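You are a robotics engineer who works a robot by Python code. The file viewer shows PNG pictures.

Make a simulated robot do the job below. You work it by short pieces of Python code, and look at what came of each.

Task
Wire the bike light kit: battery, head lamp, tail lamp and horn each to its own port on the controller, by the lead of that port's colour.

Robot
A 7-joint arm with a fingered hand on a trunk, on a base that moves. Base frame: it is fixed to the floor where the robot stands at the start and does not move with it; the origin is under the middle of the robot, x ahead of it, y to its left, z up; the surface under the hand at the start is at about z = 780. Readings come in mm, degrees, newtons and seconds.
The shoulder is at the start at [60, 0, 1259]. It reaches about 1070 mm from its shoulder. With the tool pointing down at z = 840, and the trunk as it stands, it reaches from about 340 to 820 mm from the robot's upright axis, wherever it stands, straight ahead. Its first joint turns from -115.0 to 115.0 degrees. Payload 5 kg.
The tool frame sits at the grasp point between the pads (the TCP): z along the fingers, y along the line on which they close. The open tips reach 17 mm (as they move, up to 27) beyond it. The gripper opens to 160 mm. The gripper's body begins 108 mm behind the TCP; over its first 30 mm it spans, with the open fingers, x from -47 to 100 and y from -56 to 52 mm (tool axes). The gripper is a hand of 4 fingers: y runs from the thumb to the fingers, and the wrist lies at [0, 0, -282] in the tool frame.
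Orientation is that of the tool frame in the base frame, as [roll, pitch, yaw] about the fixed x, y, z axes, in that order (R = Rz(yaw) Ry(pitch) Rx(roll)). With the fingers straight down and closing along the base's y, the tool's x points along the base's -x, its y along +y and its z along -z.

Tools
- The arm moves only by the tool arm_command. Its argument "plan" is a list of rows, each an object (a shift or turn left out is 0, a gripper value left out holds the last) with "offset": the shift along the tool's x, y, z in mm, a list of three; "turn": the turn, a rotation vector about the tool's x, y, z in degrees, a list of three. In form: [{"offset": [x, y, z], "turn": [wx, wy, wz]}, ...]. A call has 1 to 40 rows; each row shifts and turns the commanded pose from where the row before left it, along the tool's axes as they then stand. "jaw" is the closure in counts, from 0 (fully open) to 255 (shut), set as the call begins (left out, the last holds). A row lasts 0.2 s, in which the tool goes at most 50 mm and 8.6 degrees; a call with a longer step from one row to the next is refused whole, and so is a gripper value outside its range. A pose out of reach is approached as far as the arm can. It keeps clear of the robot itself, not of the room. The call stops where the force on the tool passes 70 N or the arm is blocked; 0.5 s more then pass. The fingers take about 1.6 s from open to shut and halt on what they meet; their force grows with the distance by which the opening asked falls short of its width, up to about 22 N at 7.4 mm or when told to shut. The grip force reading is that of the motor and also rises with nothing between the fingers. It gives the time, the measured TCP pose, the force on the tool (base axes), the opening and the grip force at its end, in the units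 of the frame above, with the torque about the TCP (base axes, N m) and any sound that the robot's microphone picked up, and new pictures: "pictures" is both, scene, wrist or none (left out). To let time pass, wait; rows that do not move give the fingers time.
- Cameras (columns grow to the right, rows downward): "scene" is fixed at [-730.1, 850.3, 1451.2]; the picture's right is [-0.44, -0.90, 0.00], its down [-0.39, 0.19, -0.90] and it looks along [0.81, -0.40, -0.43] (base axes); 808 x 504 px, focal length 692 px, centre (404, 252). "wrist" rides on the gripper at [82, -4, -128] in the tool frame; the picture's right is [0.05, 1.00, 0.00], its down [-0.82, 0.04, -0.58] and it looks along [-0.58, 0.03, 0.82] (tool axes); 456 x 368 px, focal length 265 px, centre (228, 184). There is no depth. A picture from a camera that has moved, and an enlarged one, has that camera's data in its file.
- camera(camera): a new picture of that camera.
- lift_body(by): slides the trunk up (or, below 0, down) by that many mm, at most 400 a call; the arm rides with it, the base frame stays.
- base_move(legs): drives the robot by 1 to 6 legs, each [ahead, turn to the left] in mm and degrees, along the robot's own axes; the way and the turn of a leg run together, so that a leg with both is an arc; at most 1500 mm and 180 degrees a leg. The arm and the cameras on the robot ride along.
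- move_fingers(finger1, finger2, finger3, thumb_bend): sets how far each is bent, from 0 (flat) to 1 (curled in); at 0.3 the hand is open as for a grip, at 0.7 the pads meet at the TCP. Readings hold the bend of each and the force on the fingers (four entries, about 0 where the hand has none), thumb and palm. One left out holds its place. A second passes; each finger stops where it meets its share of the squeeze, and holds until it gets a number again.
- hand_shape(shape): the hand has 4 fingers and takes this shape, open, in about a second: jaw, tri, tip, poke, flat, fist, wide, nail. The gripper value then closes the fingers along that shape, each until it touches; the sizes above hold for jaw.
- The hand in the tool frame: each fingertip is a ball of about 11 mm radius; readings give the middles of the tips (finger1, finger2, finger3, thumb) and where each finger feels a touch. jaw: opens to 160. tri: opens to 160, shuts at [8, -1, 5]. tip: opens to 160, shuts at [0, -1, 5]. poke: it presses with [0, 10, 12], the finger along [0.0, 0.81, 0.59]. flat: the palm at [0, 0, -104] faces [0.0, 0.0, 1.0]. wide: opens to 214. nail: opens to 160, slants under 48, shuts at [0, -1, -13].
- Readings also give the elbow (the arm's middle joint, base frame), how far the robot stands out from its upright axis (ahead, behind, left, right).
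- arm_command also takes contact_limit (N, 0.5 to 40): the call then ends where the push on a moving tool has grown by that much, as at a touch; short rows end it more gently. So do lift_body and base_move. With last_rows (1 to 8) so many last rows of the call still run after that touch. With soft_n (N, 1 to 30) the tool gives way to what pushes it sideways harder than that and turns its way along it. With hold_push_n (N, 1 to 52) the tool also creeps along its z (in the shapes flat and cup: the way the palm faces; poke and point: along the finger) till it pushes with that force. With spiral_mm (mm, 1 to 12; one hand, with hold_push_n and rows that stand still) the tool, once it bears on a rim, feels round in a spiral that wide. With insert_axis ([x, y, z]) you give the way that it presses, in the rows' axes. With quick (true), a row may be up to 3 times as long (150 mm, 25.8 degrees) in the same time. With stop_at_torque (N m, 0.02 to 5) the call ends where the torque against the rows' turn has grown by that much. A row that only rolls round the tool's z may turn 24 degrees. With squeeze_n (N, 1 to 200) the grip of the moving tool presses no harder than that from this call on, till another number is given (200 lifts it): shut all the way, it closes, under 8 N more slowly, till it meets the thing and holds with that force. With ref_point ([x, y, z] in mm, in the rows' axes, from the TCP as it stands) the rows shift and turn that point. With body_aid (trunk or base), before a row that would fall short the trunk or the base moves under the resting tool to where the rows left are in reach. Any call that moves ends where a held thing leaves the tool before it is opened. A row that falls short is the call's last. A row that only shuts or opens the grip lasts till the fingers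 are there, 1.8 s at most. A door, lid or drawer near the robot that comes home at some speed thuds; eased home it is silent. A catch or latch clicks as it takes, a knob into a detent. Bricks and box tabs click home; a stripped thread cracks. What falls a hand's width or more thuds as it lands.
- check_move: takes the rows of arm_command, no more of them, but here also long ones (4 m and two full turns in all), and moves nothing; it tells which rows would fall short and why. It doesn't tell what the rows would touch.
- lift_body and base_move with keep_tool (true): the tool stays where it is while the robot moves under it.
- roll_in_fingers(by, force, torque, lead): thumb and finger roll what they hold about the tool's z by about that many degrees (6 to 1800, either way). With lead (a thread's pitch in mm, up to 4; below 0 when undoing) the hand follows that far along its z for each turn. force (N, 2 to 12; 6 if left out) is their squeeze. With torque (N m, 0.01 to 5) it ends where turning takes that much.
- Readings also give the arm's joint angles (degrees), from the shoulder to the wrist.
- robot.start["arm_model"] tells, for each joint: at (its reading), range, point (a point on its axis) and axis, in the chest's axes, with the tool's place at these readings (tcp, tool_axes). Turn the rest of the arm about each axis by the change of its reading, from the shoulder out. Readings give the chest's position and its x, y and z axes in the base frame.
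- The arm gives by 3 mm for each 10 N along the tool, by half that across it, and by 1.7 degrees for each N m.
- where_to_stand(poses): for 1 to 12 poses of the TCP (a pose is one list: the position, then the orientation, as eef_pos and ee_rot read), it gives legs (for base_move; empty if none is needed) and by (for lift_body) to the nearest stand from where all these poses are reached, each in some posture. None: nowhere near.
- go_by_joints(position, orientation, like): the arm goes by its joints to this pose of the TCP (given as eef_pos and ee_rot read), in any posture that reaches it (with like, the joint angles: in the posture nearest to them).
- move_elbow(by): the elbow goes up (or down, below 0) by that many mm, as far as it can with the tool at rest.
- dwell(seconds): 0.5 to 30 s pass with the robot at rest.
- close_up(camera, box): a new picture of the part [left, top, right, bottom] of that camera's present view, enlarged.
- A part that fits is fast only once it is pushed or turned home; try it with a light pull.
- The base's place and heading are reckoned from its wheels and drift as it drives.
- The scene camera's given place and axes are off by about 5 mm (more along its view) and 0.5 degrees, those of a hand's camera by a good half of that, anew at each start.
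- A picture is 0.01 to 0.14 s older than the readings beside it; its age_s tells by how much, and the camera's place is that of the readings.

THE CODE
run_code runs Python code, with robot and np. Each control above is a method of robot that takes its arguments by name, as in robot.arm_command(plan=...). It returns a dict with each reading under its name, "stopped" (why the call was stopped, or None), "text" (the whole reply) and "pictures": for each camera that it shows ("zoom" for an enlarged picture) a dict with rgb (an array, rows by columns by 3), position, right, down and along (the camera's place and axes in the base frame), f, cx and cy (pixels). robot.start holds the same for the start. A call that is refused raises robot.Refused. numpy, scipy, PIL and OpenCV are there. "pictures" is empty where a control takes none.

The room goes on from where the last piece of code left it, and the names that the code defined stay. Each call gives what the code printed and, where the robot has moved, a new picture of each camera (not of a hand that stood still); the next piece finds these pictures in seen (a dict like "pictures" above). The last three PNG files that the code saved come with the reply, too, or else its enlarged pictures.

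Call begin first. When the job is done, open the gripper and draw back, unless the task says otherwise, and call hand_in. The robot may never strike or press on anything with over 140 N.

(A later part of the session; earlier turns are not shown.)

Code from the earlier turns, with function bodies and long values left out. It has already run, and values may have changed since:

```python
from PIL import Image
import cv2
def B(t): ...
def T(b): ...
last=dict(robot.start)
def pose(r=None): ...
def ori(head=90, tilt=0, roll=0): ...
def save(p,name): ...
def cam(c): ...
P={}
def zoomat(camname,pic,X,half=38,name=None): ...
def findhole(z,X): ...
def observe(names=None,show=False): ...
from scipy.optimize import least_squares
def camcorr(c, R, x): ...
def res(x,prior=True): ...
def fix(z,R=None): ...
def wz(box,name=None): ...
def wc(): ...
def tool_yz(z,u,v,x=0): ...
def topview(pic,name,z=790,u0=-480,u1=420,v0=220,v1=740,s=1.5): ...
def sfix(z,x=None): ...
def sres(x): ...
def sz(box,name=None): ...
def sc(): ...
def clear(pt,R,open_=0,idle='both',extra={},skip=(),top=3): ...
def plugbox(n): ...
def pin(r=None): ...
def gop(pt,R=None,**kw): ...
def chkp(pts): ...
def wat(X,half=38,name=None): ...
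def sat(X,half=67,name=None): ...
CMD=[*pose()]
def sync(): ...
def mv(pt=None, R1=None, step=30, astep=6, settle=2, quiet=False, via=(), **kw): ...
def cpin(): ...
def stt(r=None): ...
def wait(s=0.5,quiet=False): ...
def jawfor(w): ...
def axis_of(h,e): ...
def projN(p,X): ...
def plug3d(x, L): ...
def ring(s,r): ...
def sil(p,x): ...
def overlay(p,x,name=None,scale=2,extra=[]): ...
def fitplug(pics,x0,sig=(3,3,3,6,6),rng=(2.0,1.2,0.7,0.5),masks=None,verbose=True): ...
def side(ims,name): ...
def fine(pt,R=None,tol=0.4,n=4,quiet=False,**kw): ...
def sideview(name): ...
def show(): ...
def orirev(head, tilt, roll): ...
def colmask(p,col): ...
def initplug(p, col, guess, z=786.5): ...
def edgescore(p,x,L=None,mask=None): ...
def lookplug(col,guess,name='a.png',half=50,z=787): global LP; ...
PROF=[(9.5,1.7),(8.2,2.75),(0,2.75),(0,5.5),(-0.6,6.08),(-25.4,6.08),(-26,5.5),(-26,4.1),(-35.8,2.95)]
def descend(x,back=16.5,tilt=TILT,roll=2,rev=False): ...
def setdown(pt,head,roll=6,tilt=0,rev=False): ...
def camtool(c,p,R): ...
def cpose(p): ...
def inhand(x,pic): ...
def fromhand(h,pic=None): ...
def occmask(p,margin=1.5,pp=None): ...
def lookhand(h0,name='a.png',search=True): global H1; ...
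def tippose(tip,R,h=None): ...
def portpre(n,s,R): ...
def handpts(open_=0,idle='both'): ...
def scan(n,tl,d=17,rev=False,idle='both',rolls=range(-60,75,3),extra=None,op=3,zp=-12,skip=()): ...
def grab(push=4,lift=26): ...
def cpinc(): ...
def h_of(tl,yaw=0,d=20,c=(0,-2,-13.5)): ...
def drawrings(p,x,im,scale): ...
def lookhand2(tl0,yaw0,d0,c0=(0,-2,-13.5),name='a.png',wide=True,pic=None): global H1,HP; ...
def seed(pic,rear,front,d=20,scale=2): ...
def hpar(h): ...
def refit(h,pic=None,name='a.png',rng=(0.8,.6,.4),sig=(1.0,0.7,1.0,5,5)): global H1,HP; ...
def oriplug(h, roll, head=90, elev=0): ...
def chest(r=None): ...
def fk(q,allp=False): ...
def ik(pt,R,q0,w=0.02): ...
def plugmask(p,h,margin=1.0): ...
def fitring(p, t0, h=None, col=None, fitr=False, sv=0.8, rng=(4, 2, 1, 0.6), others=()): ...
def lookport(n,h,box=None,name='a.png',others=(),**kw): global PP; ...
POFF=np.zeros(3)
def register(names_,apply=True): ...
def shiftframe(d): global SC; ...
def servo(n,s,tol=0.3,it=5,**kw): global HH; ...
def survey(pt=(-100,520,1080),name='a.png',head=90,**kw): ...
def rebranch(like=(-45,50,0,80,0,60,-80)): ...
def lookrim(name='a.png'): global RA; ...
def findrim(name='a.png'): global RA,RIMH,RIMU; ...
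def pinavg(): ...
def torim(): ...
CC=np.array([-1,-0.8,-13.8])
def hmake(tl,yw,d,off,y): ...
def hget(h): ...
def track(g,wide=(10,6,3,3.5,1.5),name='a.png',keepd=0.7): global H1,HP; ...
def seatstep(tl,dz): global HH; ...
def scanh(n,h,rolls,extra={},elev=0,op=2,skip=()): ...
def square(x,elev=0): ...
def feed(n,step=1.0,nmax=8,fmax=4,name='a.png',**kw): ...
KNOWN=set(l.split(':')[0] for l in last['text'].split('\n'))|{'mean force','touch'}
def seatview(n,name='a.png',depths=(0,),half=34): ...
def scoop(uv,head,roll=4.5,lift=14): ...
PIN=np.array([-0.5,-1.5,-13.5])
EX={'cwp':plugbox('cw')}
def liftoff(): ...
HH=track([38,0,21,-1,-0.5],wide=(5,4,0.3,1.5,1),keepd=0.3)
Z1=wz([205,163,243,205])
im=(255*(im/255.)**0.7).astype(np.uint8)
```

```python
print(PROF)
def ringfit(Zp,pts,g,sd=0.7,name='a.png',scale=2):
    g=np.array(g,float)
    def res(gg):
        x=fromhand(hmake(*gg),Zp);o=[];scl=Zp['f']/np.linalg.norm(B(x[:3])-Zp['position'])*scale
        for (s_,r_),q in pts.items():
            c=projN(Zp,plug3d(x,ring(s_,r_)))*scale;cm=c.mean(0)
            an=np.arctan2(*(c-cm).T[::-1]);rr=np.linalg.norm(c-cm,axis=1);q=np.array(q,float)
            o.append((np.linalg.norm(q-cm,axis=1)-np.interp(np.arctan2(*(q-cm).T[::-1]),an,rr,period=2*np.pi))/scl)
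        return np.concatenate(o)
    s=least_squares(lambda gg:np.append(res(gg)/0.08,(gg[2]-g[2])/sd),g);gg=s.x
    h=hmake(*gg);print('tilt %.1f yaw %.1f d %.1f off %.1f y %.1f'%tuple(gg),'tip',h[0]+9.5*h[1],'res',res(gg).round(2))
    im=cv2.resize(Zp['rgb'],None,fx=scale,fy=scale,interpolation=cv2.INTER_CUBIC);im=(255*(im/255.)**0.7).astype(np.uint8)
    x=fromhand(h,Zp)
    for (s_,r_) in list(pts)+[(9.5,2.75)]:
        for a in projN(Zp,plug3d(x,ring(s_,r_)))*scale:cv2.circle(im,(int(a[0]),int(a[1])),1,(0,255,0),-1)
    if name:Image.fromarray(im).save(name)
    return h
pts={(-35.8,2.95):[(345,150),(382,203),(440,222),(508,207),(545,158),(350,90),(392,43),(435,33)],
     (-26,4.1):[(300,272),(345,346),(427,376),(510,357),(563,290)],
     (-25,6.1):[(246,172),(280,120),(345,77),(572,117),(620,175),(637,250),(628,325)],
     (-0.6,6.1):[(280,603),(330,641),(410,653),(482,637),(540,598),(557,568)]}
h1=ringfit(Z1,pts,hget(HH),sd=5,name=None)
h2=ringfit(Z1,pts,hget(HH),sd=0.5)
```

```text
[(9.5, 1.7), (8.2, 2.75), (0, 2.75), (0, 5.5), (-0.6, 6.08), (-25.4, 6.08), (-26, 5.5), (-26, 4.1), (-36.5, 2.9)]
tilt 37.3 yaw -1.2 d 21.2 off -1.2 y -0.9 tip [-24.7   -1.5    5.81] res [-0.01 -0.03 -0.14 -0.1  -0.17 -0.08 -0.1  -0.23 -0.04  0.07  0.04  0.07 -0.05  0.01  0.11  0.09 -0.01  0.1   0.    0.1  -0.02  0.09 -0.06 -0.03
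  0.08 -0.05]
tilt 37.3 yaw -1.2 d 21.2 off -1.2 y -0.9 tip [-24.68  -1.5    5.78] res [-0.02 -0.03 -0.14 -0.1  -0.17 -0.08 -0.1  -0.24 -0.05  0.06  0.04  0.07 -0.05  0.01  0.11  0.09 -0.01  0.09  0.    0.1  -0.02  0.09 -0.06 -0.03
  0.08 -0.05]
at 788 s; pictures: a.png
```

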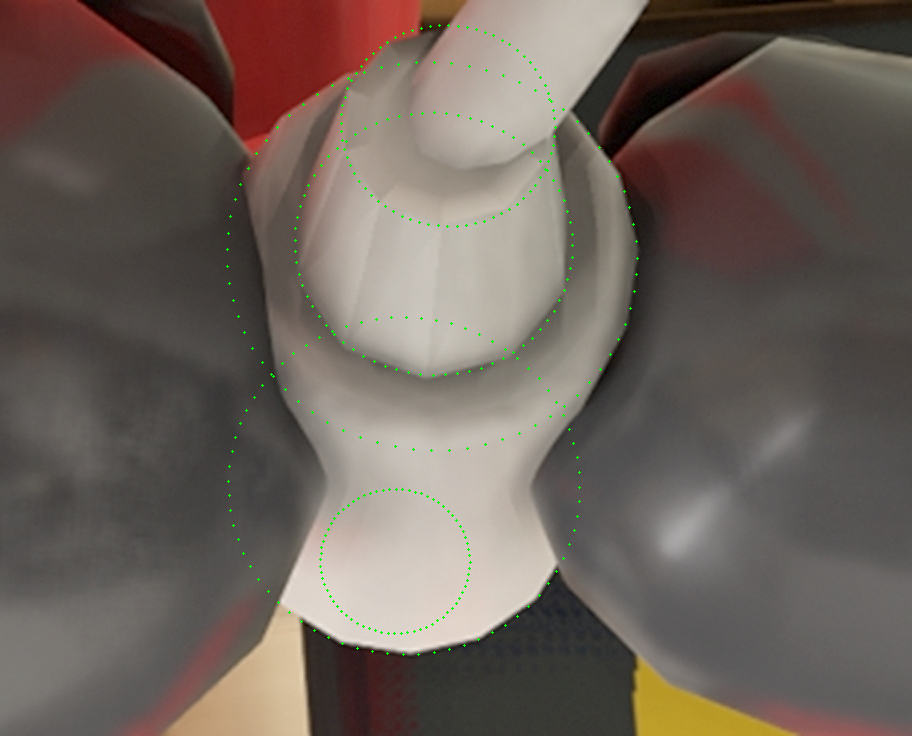

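```python
HH=h2
RI=oriplug(HH,37)
pre=portpre('dw',45,RI)+[0,0,6]
print(pre)
r=chkp([([90,530,900],CMD[1]),([-100,520,920],RI),([pre[0],540,890],RI),(pre,RI),(portpre('dw',-10,RI),RI)])
mv([pre[0],540,890],RI,via=[([90,530,900],None),([-100,520,920],RI)],step=14,astep=4)
z=sat([-200,520,840],170);Image.fromarray(z['rgb']).save('a.png')
```

```text
[-245.33  563.98  836.22]
7 every row is in reach

t 795.0 pin [-247.71  541.9   890.75] err [-2.3   1.95  0.72] [ 0.09 -0.31 -0.26] F [-0.35 -0.22  0.5 ] w 4.8 gf 22.2 ff [0.0, 19.3, 0.0, 0.0, 19.8, 0.0]  {'touch': [None, [1.1, 3.2, -11.1], None, [1.6, -8.3, -12.8]]}
at 795 s; pictures: scene, wrist, a.png
```

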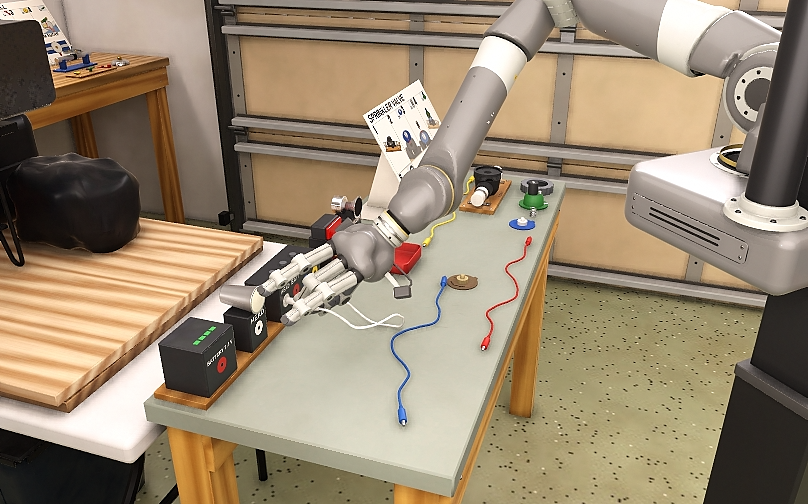

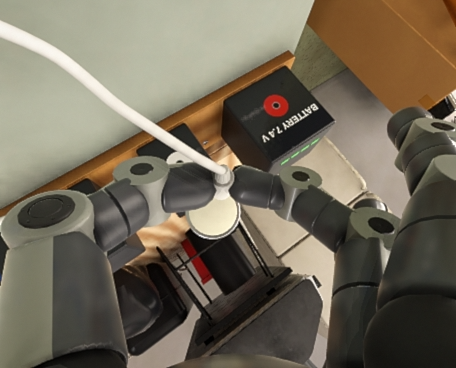

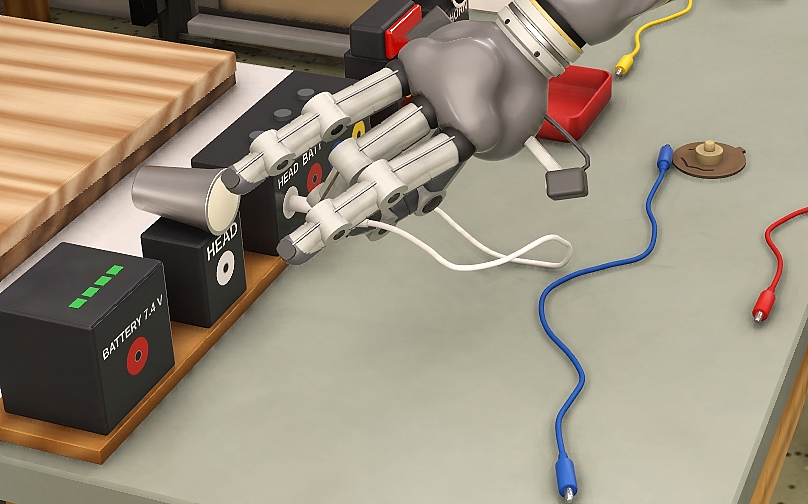

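```python
mv(pre,RI,via=[([pre[0],545,845],RI)],step=8,contact_limit=3)
wait(0.5,True)
print(POFF,{k:T(v).round(1) for k,v in P.items()})
e,t,x=lookport('dw',HH,sv=2.5,name='a.png')
print(clear(pin(),pose()[1],0,'sq',extra=EX,top=4))
```

```text
t 798.2 pin [-247.16  564.93  835.06] err [-1.79  0.96 -1.2 ] [ 0.   -0.27 -0.06] F [ 0.07 -0.21 -0.9 ] w 4.8 gf 22.0 ff [0.0, 19.3, 0.1, 0.0, 19.9, 0.1]  {'touch': [None, [1.1, 3.8, -10.9], None, [0.9, -7.2, -13.2]]}
[0. 0. 0.] {'cy': array([-25.3, 640. , 830.6]), 'cb': array([-65.6, 639.8, 830.9]), 'cr': array([-105.6,  639.7,  830.7]), 'cw': array([-145.9,  639.9,  830.6]), 'dw': array([-246.3,  639.9,  830.1]), 'dr': array([-361.9,  639.9,  829.4]), 'dy': array([ 79.6, 640.2, 831.4]), 'db': array([194.3, 639.9, 832.3])}
ring [-246.97  640.19  831.16   12.69] n 98 tip [-249.12  595.84  835.83] head 89.8 elev 0.0 ring-tip [ 2.15 44.35 -4.67]
[(29.2, 'table', 'th'), (46.4, 'bat', 'f3'), (47.1, 'cwp', 'th'), (52.1, 'lamp0', 'f3')]
at 799 s; pictures: scene, wrist, a.png
```

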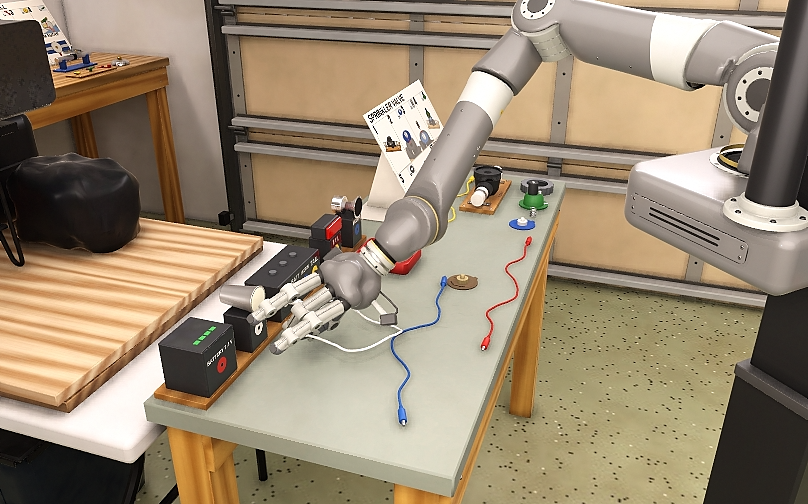

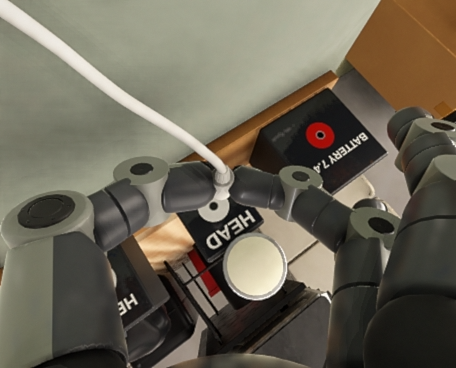

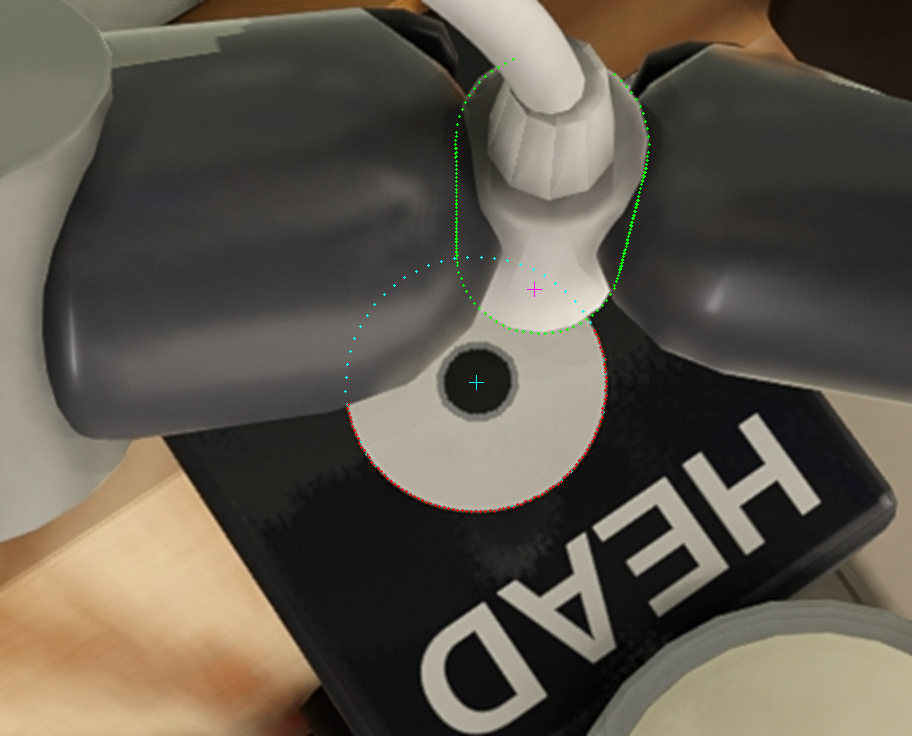

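```python
mv(cpin()+e-[0,20,0],step=4,contact_limit=3,settle=3)
e,t,x=lookport('dw',HH,sv=2.5,name='b.png')
mv(cpin()+e-[0,8,0],step=2,contact_limit=3,settle=3)
e,t,x=lookport('dw',HH,sv=2.5,name='a.png')
print(clear(pin(),pose()[1],0,'sq',extra=EX,top=4))
z=sat(T(P['dw'])+[-20,-20,20],80);Image.fromarray(z['rgb']).save('c.png')
```

```text
t 800.9 pin [-245.32  589.7   831.46] err [-2.1   1.38 -0.13] [ 0.   -0.27 -0.06] F [-0.22  0.92 -0.2 ] w 4.8 gf 22.1 ff [0.0, 19.8, 0.1, 0.1, 20.3, 0.1]  {'touch': [None, [0.0, 4.4, -11.9], None, [1.4, -8.0, -13.1]]}
ring [-245.69  640.42  831.27   12.69] n 83 tip [-245.85  621.09  830.7 ] head 89.7 elev 0.1 ring-tip [ 0.16 19.33  0.56]
t 802.9 pin [-246.11  602.21  831.16] err [-3.04  2.56 -0.99] [ 0.   -0.27 -0.06] F [ 0.42  0.43 -0.8 ] w 4.8 gf 21.8 ff [0.0, 19.8, 0.1, 0.1, 20.2, 0.1]  {'touch': [None, [-0.4, 3.8, -10.7], None, [1.1, -7.4, -12.4]]}
ring [-245.35  640.91  831.35   12.69] n 67 tip [-244.88  634.21  830.96] head 89.7 elev 0.1 ring-tip [-0.47  6.7   0.39]
[(13.4, 'cwp', 'th'), (16.7, 'bat', 'f3'), (22.1, 'lamp1', 'f3'), (23.1, 'lamp0', 'f3')]
at 803 s; pictures: scene, wrist, b.png, a.png, c.png
```

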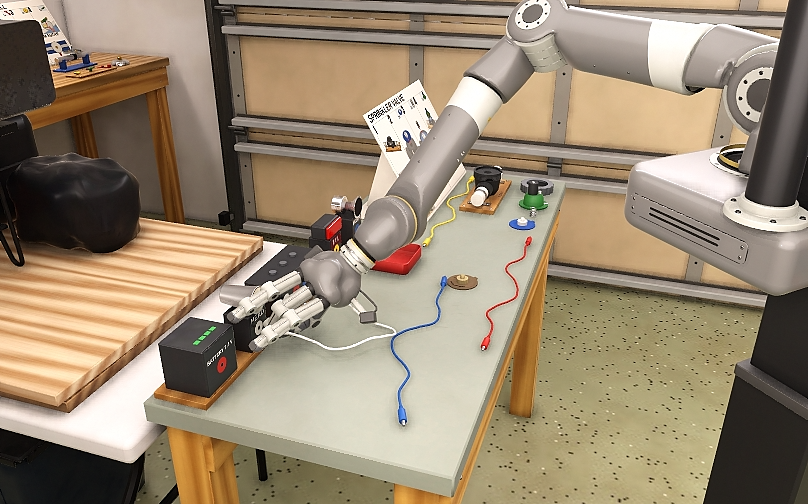

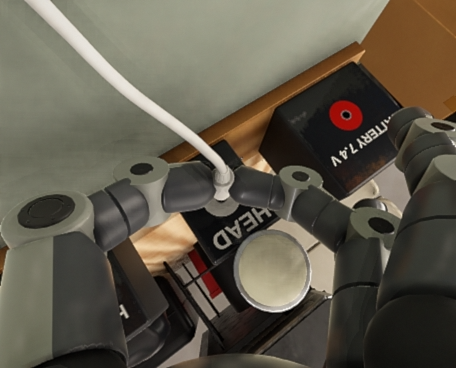

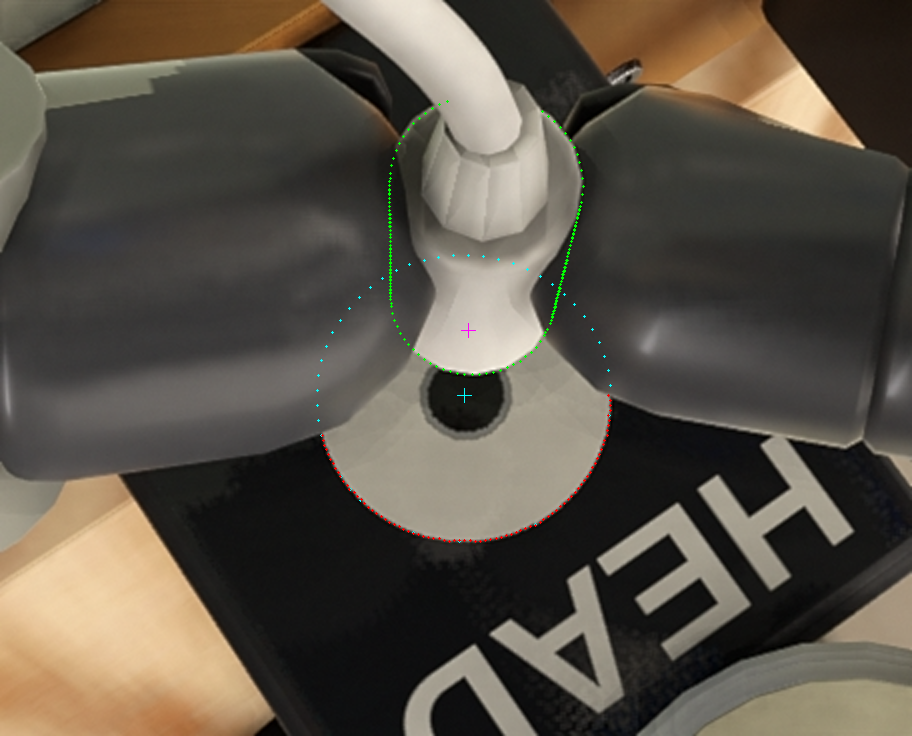

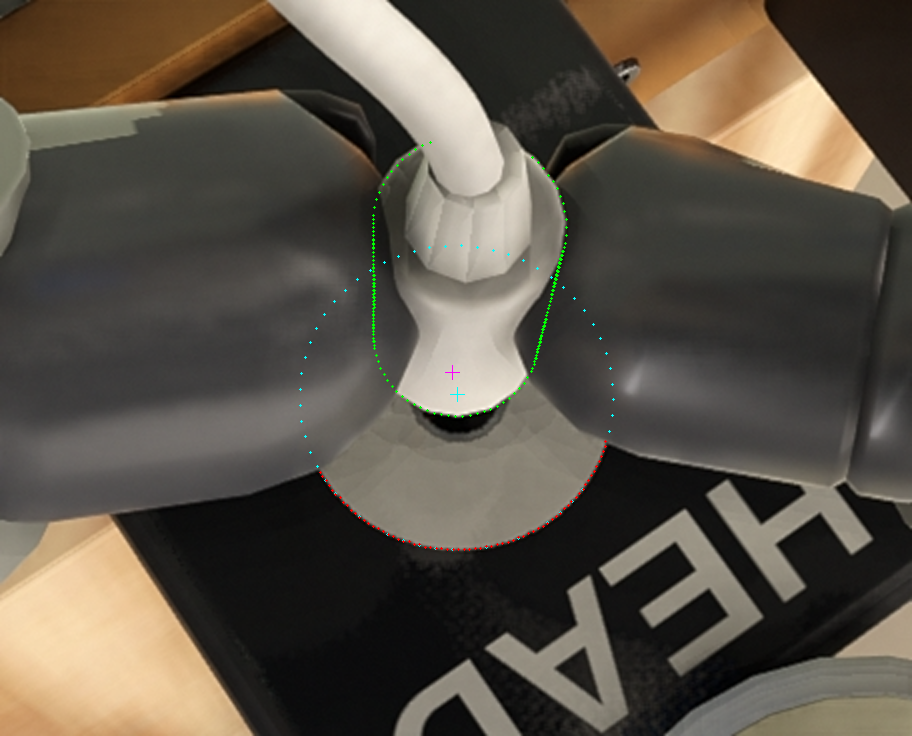

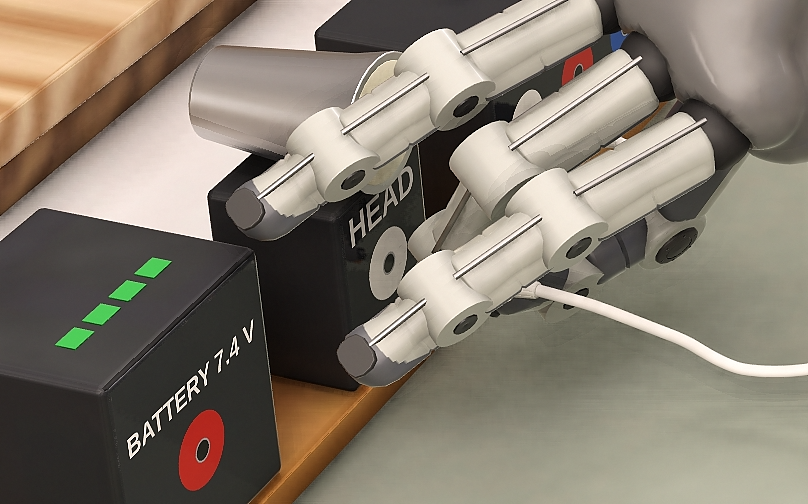

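```python
e=servo('dw',2.5,tol=0.35,name=None)
feed('dw',step=1.0,nmax=8,fmax=4,name='a.png')
z=seatview('dw',name='b.png',depths=(0,5))
```

```text
ring [-245.36  641.01  831.34   12.69] n 67 tip [-244.88  634.21  830.96] head 89.7 elev 0.1 ring-tip [-0.48  6.8   0.38]
ring [-247.99  642.08  831.74   12.69] n 65 tip [-248.46  638.51  831.39] head 89.8 elev -0.0 ring-tip [0.47 3.57 0.35]
ring [-246.29  640.3   831.23   12.69] n 59 tip [-245.92  637.58  831.65] head 89.8 elev 0.1 ring-tip [-0.36  2.71 -0.41]
ring [-246.31  640.51  831.12   12.69] n 61 tip [-246.07  637.72  831.24] head 89.8 elev 0.1 ring-tip [-0.25  2.79 -0.12]
ring [-247.02  640.81  830.33   12.69] n 58 tip [-247.24  640.01  831.08] head 89.8 elev -0.0 ring-tip [ 0.22  0.79 -0.75]
   F [ 0.21 -0.04  0.19] ff [0.1, 19.8, 0.1, 0.0, 20.3, 0.0] w 4.8 [None, [-0.6, 4.3, -11.5], None, [1.1, -8.3, -12.7]] []
ring [-247.34  640.88  831.5    12.69] n 58 tip [-248.07  642.9   831.55] head 89.8 elev 0.1 ring-tip [ 0.74 -2.02 -0.05]
   F [ 0.09 -0.22  0.2 ] ff [0.0, 19.9, 0.0, 0.1, 20.3, 0.0] w 4.8 [None, [-0.2, 4.0, -11.0], None, [0.8, -8.2, -12.3]] []
ring [-247.32  641.07  831.58   12.69] n 58 tip [-248.    642.97  831.67] head 89.8 elev 0.1 ring-tip [ 0.68 -1.9  -0.09]
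   F [-0.28 -0.41  0.12] ff [0.1, 19.8, 0.1, 0.0, 20.3, 0.0] w 4.8 [None, [0.1, 4.4, -11.2], None, [1.2, -8.5, -13.3]] []
ring [-247.41  641.25  831.54   12.69] n 58 tip [-248.07  642.9   831.67] head 89.8 elev 0.1 ring-tip [ 0.66 -1.65 -0.13]
   F [-0.42 -0.17 -0.23] ff [0.0, 19.8, 0.0, 0.0, 20.3, 0.0] w 4.8 [None, [0.4, 2.9, -11.3], None, [1.0, -7.7, -12.5]] []
ring [-246.78  640.33  831.97   12.69] n 56 tip [-247.45  644.36  831.99] head 89.8 elev 0.0 ring-tip [ 0.67 -4.03 -0.03]
   F [-0.51 -0.3  -0.66] ff [0.0, 18.6, 0.1, 0.1, 19.0, 0.0] w 4.7 [None, [-1.9, 3.4, -9.6], None, [-1.3, -8.8, -11.5]] []
ring [-247.81  640.41  831.99   12.69] n 54 tip [-248.41  645.33  832.03] head 89.8 elev 0.0 ring-tip [ 0.61 -4.91 -0.04]
   F [-0.72 -1.31 -1.09] ff [0.0, 18.4, 0.1, 0.1, 18.8, 0.0] w 4.7 [None, [-0.3, 2.8, -10.0], None, [-0.9, -7.8, -10.9]] []
ring [-246.39  640.15  831.13   12.69] n 54 tip [-246.83  644.71  831.12] head 89.8 elev -0.0 ring-tip [ 0.44 -4.56  0.01]
   F [-0.98 -2.34  0.11] ff [0.0, 19.1, 0.1, 0.0, 18.9, 0.0] w 4.7 [None, [-0.9, 2.6, -10.6], None, [-1.7, -8.4, -10.8]] []
ring [-245.86  640.63  831.27   12.69] n 52 tip [-246.52  646.82  831.34] head 89.6 elev -0.1 ring-tip [ 0.67 -6.19 -0.06]
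   F [ 0.5  -3.61 -1.86] ff [0.1, 18.4, 0.0, 0.0, 20.4, 0.0] w 4.7 [None, [-0.9, 2.9, -9.2], None, [-0.8, -8.8, -9.3]] []
at 816 s; pictures: scene, wrist, a.png, b.png
```

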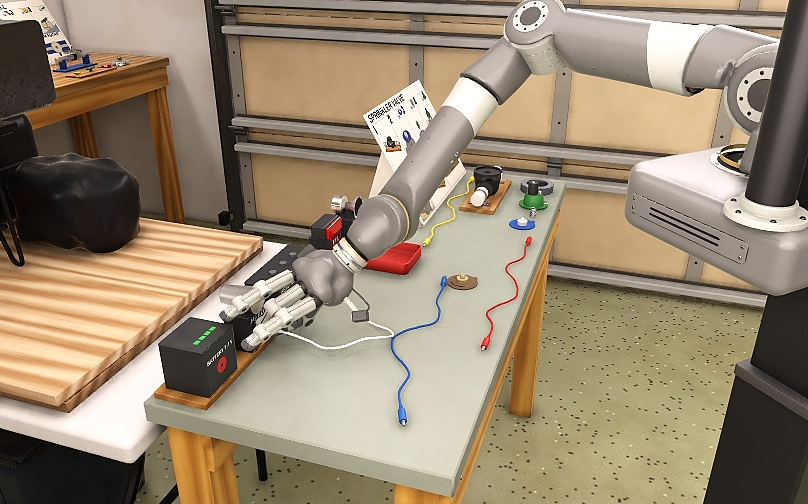

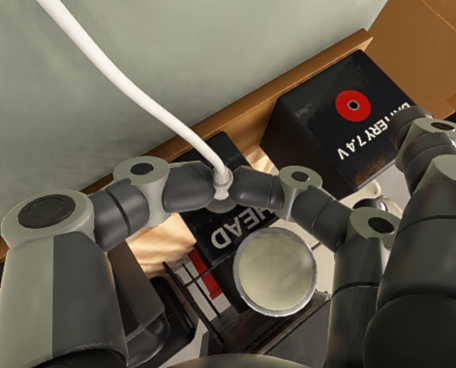

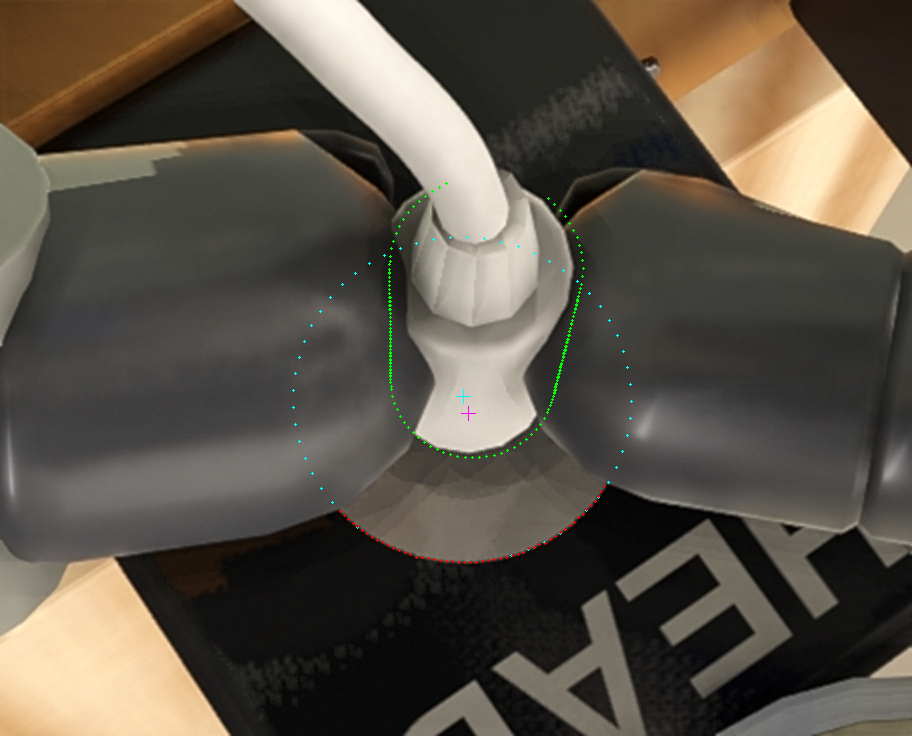

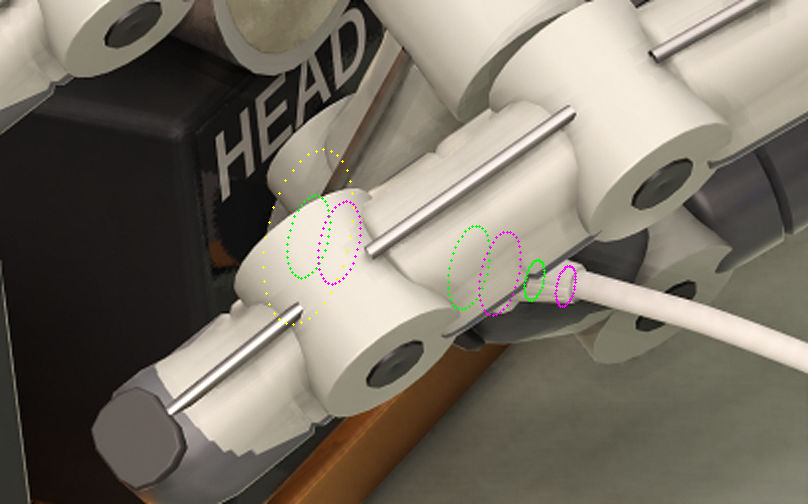

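```python
feed('dw',step=1.0,nmax=4,fmax=9,name='a.png')
z=seatview('dw',name='b.png',depths=(0,5))
```

```text
ring [-246.35  640.45  831.08   12.69] n 52 tip [-246.92  647.64  831.09] head 89.8 elev -0.3 ring-tip [ 0.58 -7.19 -0.01]
   F [-0.7  -2.77 -1.27] ff [0.0, 18.9, 0.0, 0.0, 19.5, 0.0] w 4.6 [None, [-1.2, 3.2, -10.0], None, [-0.6, -7.6, -11.1]] []
ring [-246.31  639.98  832.07   12.69] n 52 tip [-247.03  647.11  832.04] head 89.7 elev -0.2 ring-tip [ 0.72 -7.13  0.04]
   F [ 0.89 -4.85 -1.49] ff [0.1, 18.4, 0.1, 0.1, 20.6, 0.0] w 4.7 [None, [-0.7, 2.6, -9.3], None, [-2.0, -7.2, -10.1]] []
ring [-247.29  640.35  832.11   12.69] n 54 tip [-248.13  648.14  831.66] head 89.8 elev -0.2 ring-tip [ 0.84 -7.79  0.45]
   F [ 0.37 -5.96  0.4 ] ff [0.0, 19.3, 0.0, 0.0, 19.9, 0.1] w 4.7 [None, [-1.6, 3.3, -9.5], None, [-1.0, -7.8, -11.0]] []
ring [-247.28  640.16  832.14   12.69] n 54 tip [-248.07  648.06  831.64] head 89.8 elev -0.2 ring-tip [ 0.78 -7.9   0.5 ]
   F [-0.12 -6.48  0.06] ff [0.0, 19.7, 0.0, 0.1, 20.4, 0.0] w 4.9 [None, [-0.6, 2.9, -10.6], None, [-1.0, -7.7, -10.4]] []
at 821 s; pictures: scene, wrist, a.png, b.png
```

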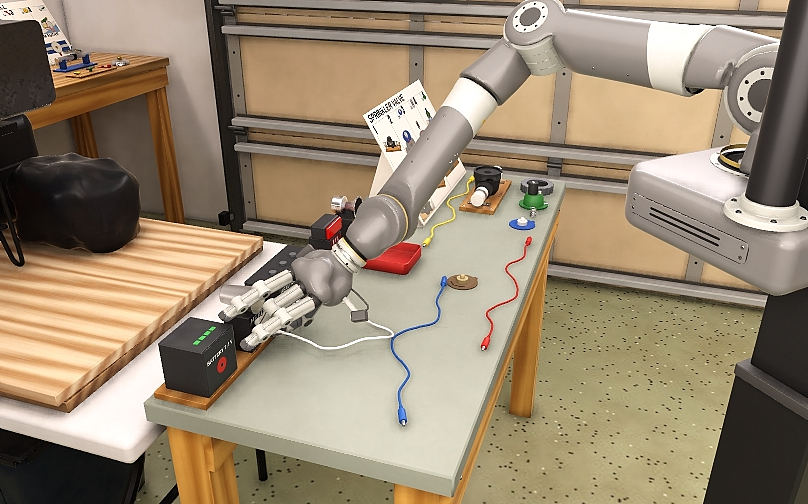

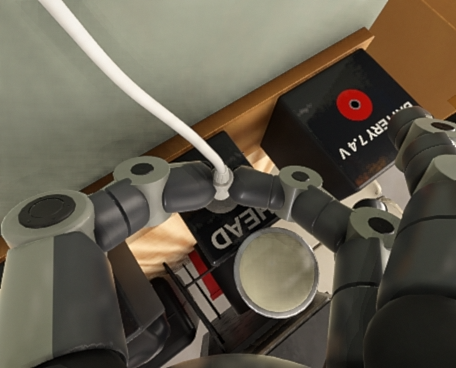

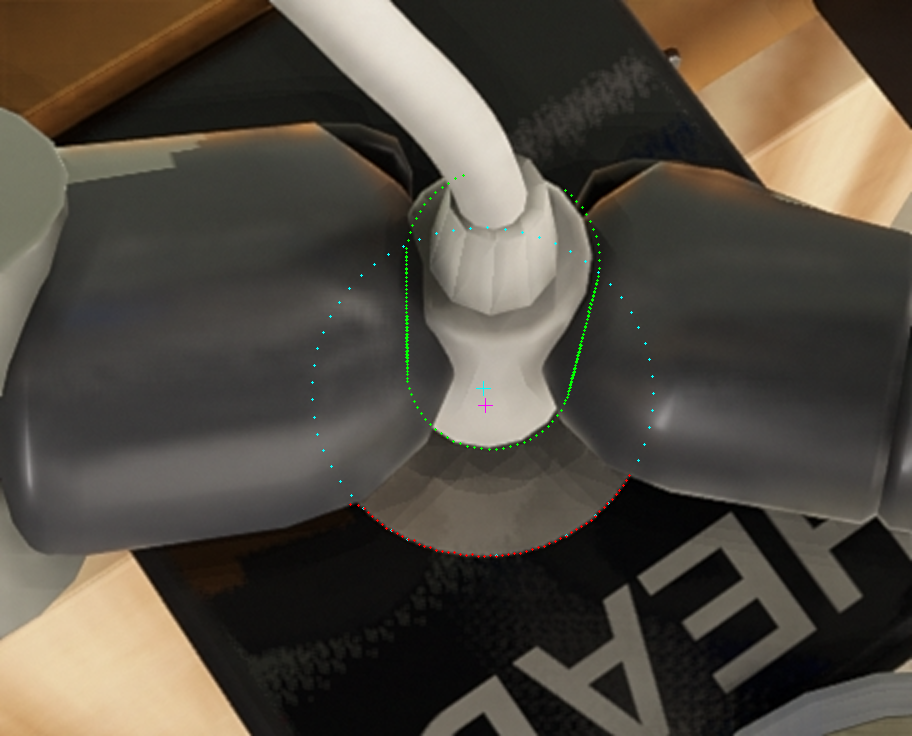

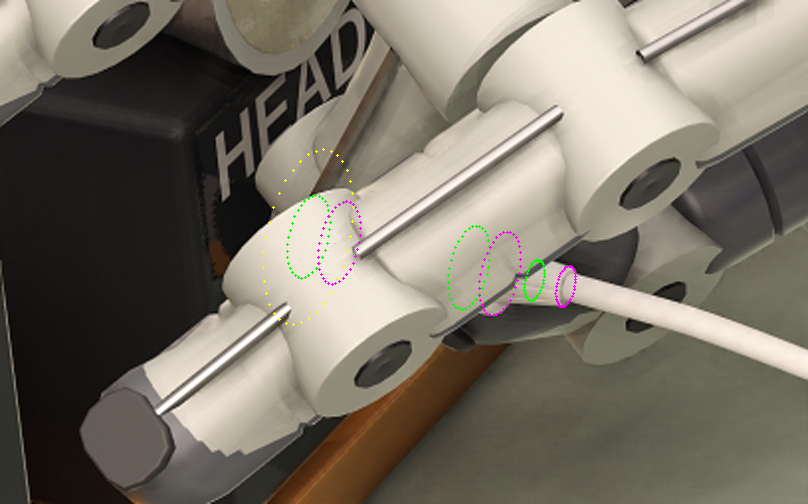

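```python
feed('dw',step=1.0,nmax=3,fmax=11,name=None)
z=seatview('dw',name='a.png',depths=(0,5))
for i in range(8):
    r=mv(cpin()+[0,-1,0],step=0.5,settle=3,quiet=True)
    F=T(r['mean force']);extra=[l for l in r['text'].split('\n') if l.split(':')[0] not in KNOWN]
    print(pin(r),F,extra)
    if F[1]>0.3:break
z=seatview('dw',name='b.png',depths=(0,5))
```

```text
ring [-247.76  640.11  832.35   12.69] n 52 tip [-248.35  648.23  831.92] head 89.7 elev -0.3 ring-tip [ 0.58 -8.12  0.43]
   F [ 0.37 -8.33 -0.21] ff [0.0, 20.1, 0.1, 0.0, 20.8, 0.0] w 4.8 [None, [-0.6, 3.0, -9.3], None, [-2.3, -7.7, -10.0]] []
ring [-246.57  639.78  832.11   12.69] n 50 tip [-246.92  648.93  831.99] head 89.8 elev -0.4 ring-tip [ 0.35 -9.15  0.12]
   F [-1.26 -9.91 -2.07] ff [0.0, 20.4, 0.0, 0.0, 21.2, 0.0] w 4.8 [None, [-0.8, 3.3, -8.9], None, [-2.2, -7.7, -10.6]] []
ring [-247.09  640.01  832.25   12.69] n 48 tip [-247.65  651.36  831.87] head 89.7 elev -0.3 ring-tip [  0.55 -11.35   0.38]
   F [-0.16 -8.43 -0.6 ] ff [0.0, 20.4, 0.1, 0.0, 21.0, 0.0] w 4.8 [None, [-1.9, 3.0, -8.6], None, [-2.2, -7.6, -9.9]] []
[-246.06  620.18  830.79] [-0.25 -5.18 -0.69] []
[-245.97  620.1   830.87] [-1.  -3.6 -0.9] []
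[-245.97  619.82  831.07] [ 0.11 -1.78 -2.04] []
[-244.83  619.26  832.57] [-0.53  0.33 -2.37] []
at 830 s; pictures: scene, wrist, a.png, b.png
```

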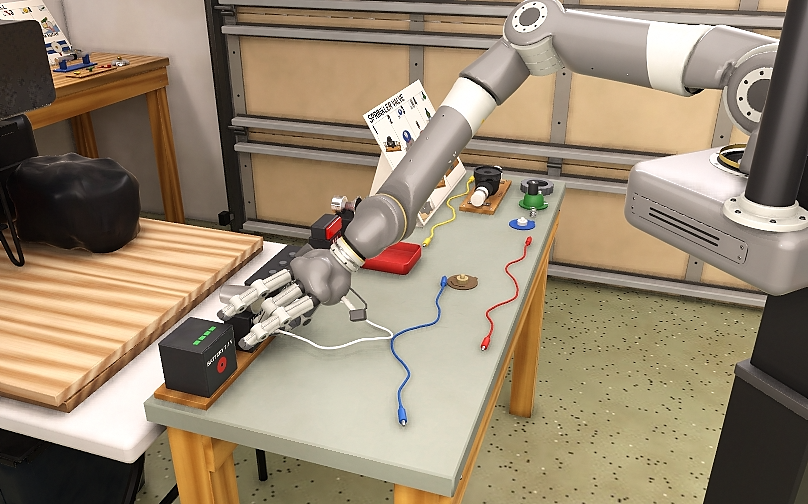

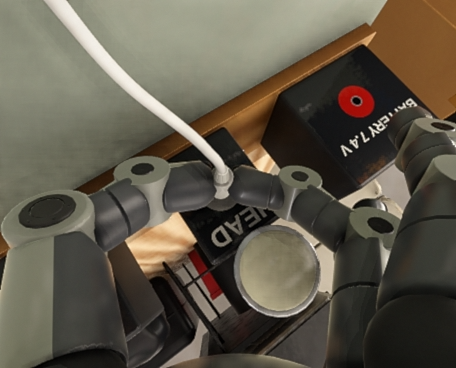

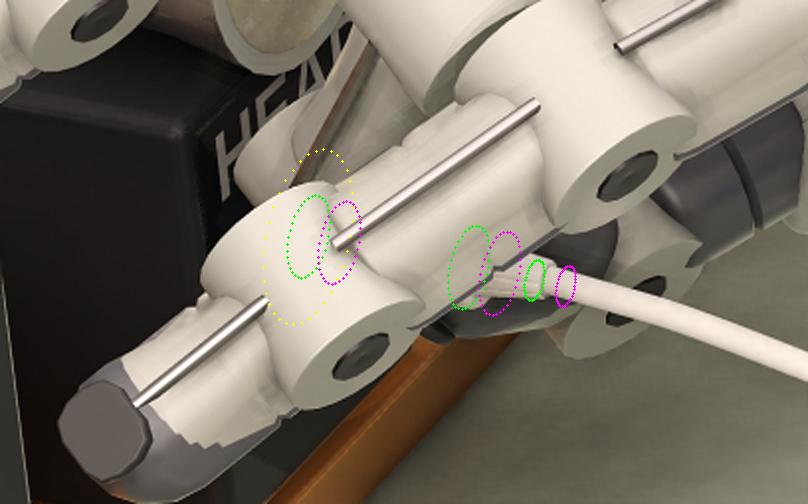

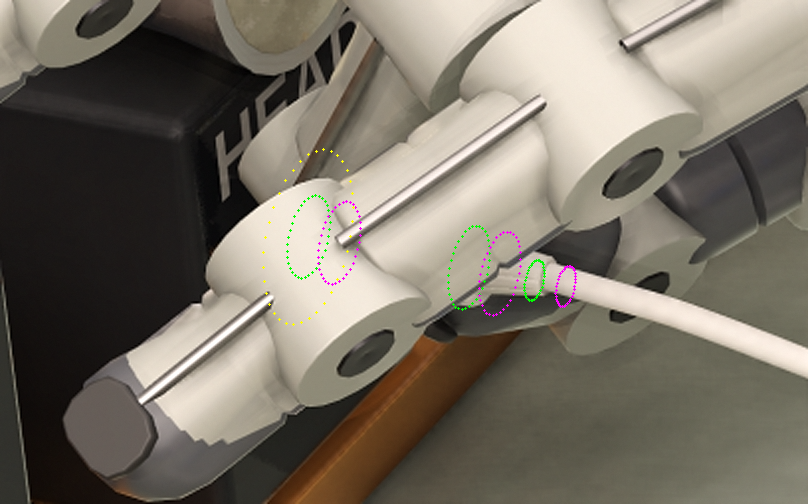

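```python
DWPOSE=(pinavg().copy(),CMD[1].copy(),PIN.copy(),cpin().copy(),np.array(last['joint angles']));HDW=HH
print(DWPOSE)
def release(n,back=40):
    r=mv(jaw=jawfor(19),settle=5);show()
    zT=T(CMD[1][:,2])
    r=mv(cpin()-back*zT,step=4,contact_limit=3)
    z=seatview(n,name='a.png',depths=(0,5))
    z=sat(T(P[n])+[30,-70,0],150);Image.fromarray(z['rgb']).save('b.png')
release('dw')
```

```text
(array([-245.35,  619.02,  832.08]), array([[-0.81, -0.57,  0.09],
       [-0.3 ,  0.56,  0.77],
       [-0.49,  0.6 , -0.63]]), array([ -0.5,  -1.5, -13.5]), array([-243.39,  616.25,  832.43]), array([-14.2,  82. ,  43. ,  89.7, -18.7, -13.5, -83.6]))
t 832.0 pin [-244.63  618.75  833.06] err [-1.16  2.54  0.59] [ 0.   -0.27 -0.26] F [-0.42 -0.   -0.4 ] w 19.6 gf 0.1 ff [0.1, 0.0, 0.0, 0.0, 0.1, 0.1]  
nail [[30.1, 124.5, -15.0], [0.4, 20.7, -12.6], [-30.4, 124.0, -15.3], [-0.3, -22.5, -14.4]] w 19.6 gf 0.1 [0.1, 0.0, 0.0, 0.0, 0.1, 0.1] None
t 834.6 pin [-226.8   593.64  855.66] err [-2.89  1.65 -1.92] [ 0.   -0.27 -0.26] F [-0.57  0.56  0.2 ] w 19.6 gf 0.1 ff [0.0, 0.1, 0.1, 0.0, 0.0, 0.1]
at 835 s; pictures: scene, wrist, a.png, b.png
```

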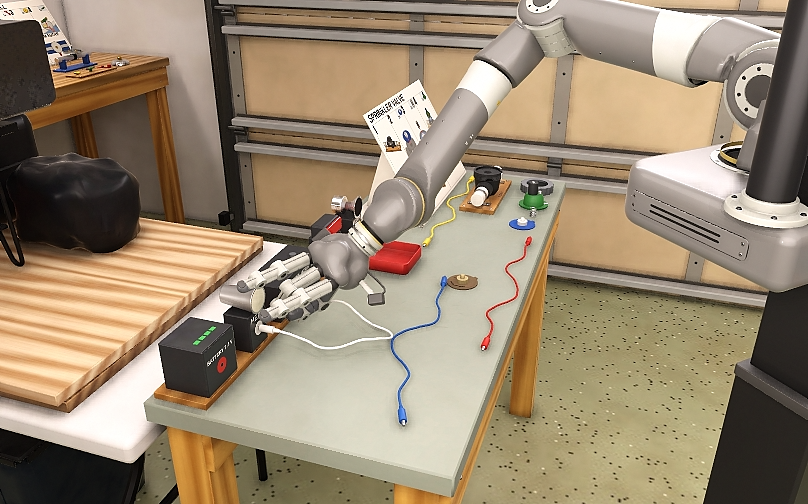

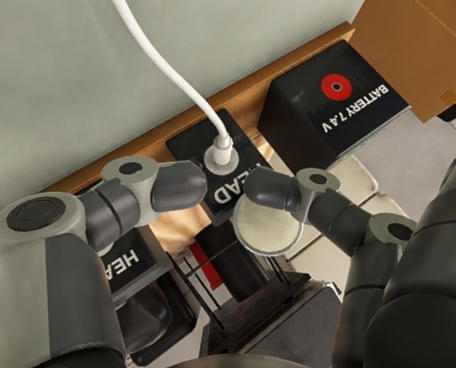

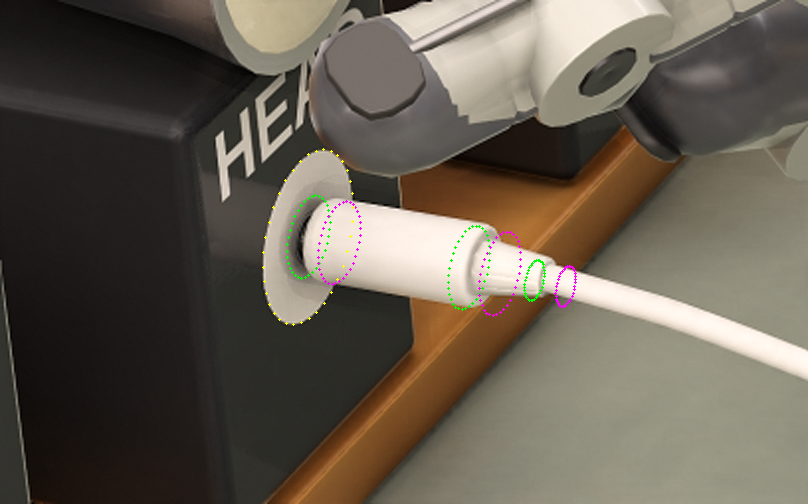

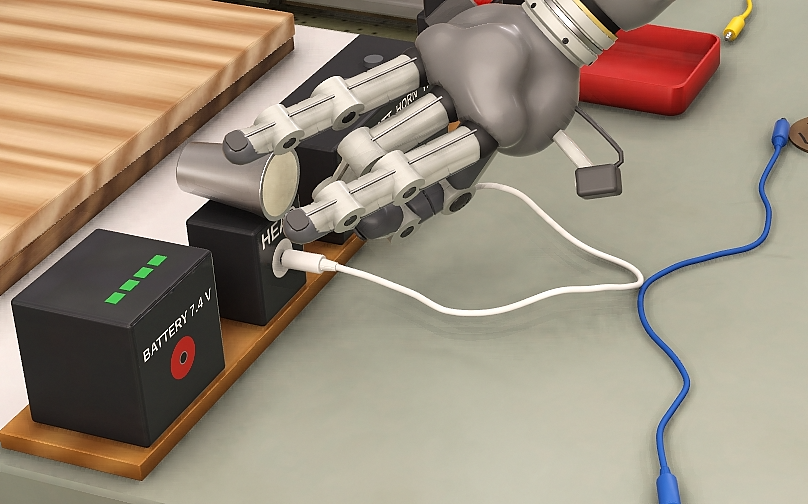

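```python
mv(cpin()+[15,-30,70],step=15,quiet=True)
PIN=np.array([0,-1.5,-7.])
mv([-150,420,970],ori(90,0,0),step=25)
print(last['joint angles'])
path=[([-110,300,900],ori(180,0,0)),([-100,275,787],ori(180,0,0)),([-400,280,820],ori(180,0,0))]
r=chkp(path)
r=chkp([([-130,350,950],ori(0,0,0)),([-130,330,930],ori(-90,0,0))]+path)
for lk in [(-45,50,0,80,0,60,-160),(-20,50,40,110,-60,30,-150),(0,60,60,110,-80,60,-120)]:
    for pt,R in path[1:]:
        print(ik(pt,R,np.array(lk,float)))
```

```text
t 838.9 pin [-153.46  421.51  969.41] err [-3.41  1.52 -0.6 ] [ 0.1  -0.4   0.06] F [ 1.07 -0.62  0.3 ] w 19.6 gf 0.1 ff [0.0, 0.1, 0.0, 0.0, 0.0, 0.0]  
[-41.2, 37.8, 11.8, 108.0, -23.7, 41.2, -83.6]
8 every row is in reach

16 every row is in reach

(array([ -44.78,   53.85,   -0.14,  126.8 ,   -9.54,   -0.78, -169.59]), np.float64(0.008813088068936242))
(array([ -83.97,   52.98,   -1.03,  110.47,   -1.96,   19.13, -148.42]), np.float64(0.007571445484843291))
(array([ -13.28,   61.31,   30.7 ,  126.78, -106.5 ,   31.19, -103.41]), np.float64(0.022100277959352477))
(array([ -60.05,   57.51,   26.59,  110.46,  -65.48,   30.76, -102.27]), np.float64(0.010552376004402588))
(array([   0.27,   70.78,   43.83,  126.79, -115.29,   48.94, -113.21]), np.float64(0.00699187977286576))
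(array([ -38.47,   74.31,   53.47,  110.46, -102.04,   59.44,  -97.8 ]), np.float64(0.005154420681283767))
at 839 s; pictures: scene, wrist
```

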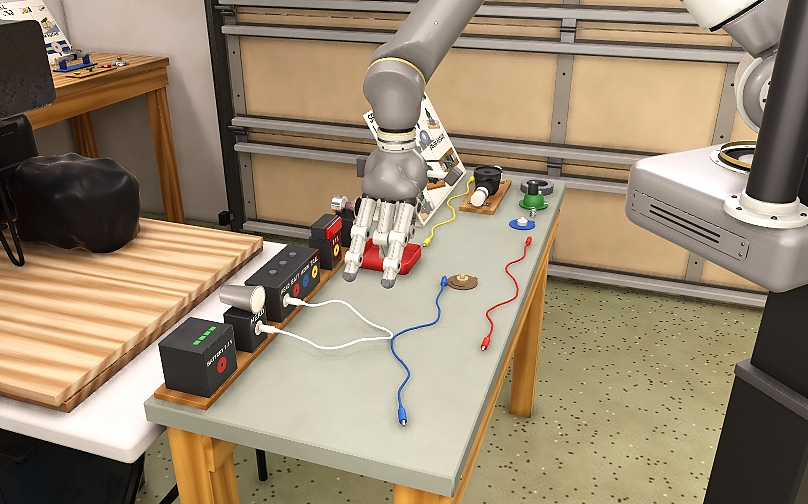

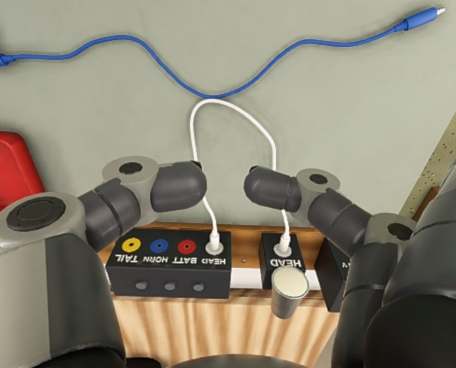

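```python
mv([-98,274,836],ori(180,0,0.5),via=[([-110,300,900],ori(180,0,0))],step=20,astep=7,jaw=jawfor(24))
wait(0.5,True);print(last['joint angles'])
x=lookplug('r',[-103,274,180]);print(x)
```

```text
t 843.0 pin [-101.66  274.14  837.18] err [-3.65  0.13  1.19] [-0.1  -0.2  -0.24] F [-0.07 -0.35 -0.2 ] w 23.2 gf 0.0 ff [0.0, 0.0, 0.0, 0.0, 0.1, 0.0]  
[-36.4, 46.4, 8.9, 130.0, -57.7, 9.4, -128.7]
init [-120.94  276.69  787.    178.      0.  ] (np.float64(5.409952819509583), array([-119.96,  276.06,  787.  ,  180.  ,    0.  ]))
fit [-120.45  276.33  786.17  179.42   -0.99] med resid mm [0.08]
[-120.45  276.33  786.17  179.42   -0.99]
at 844 s; pictures: scene, wrist, a.png
```

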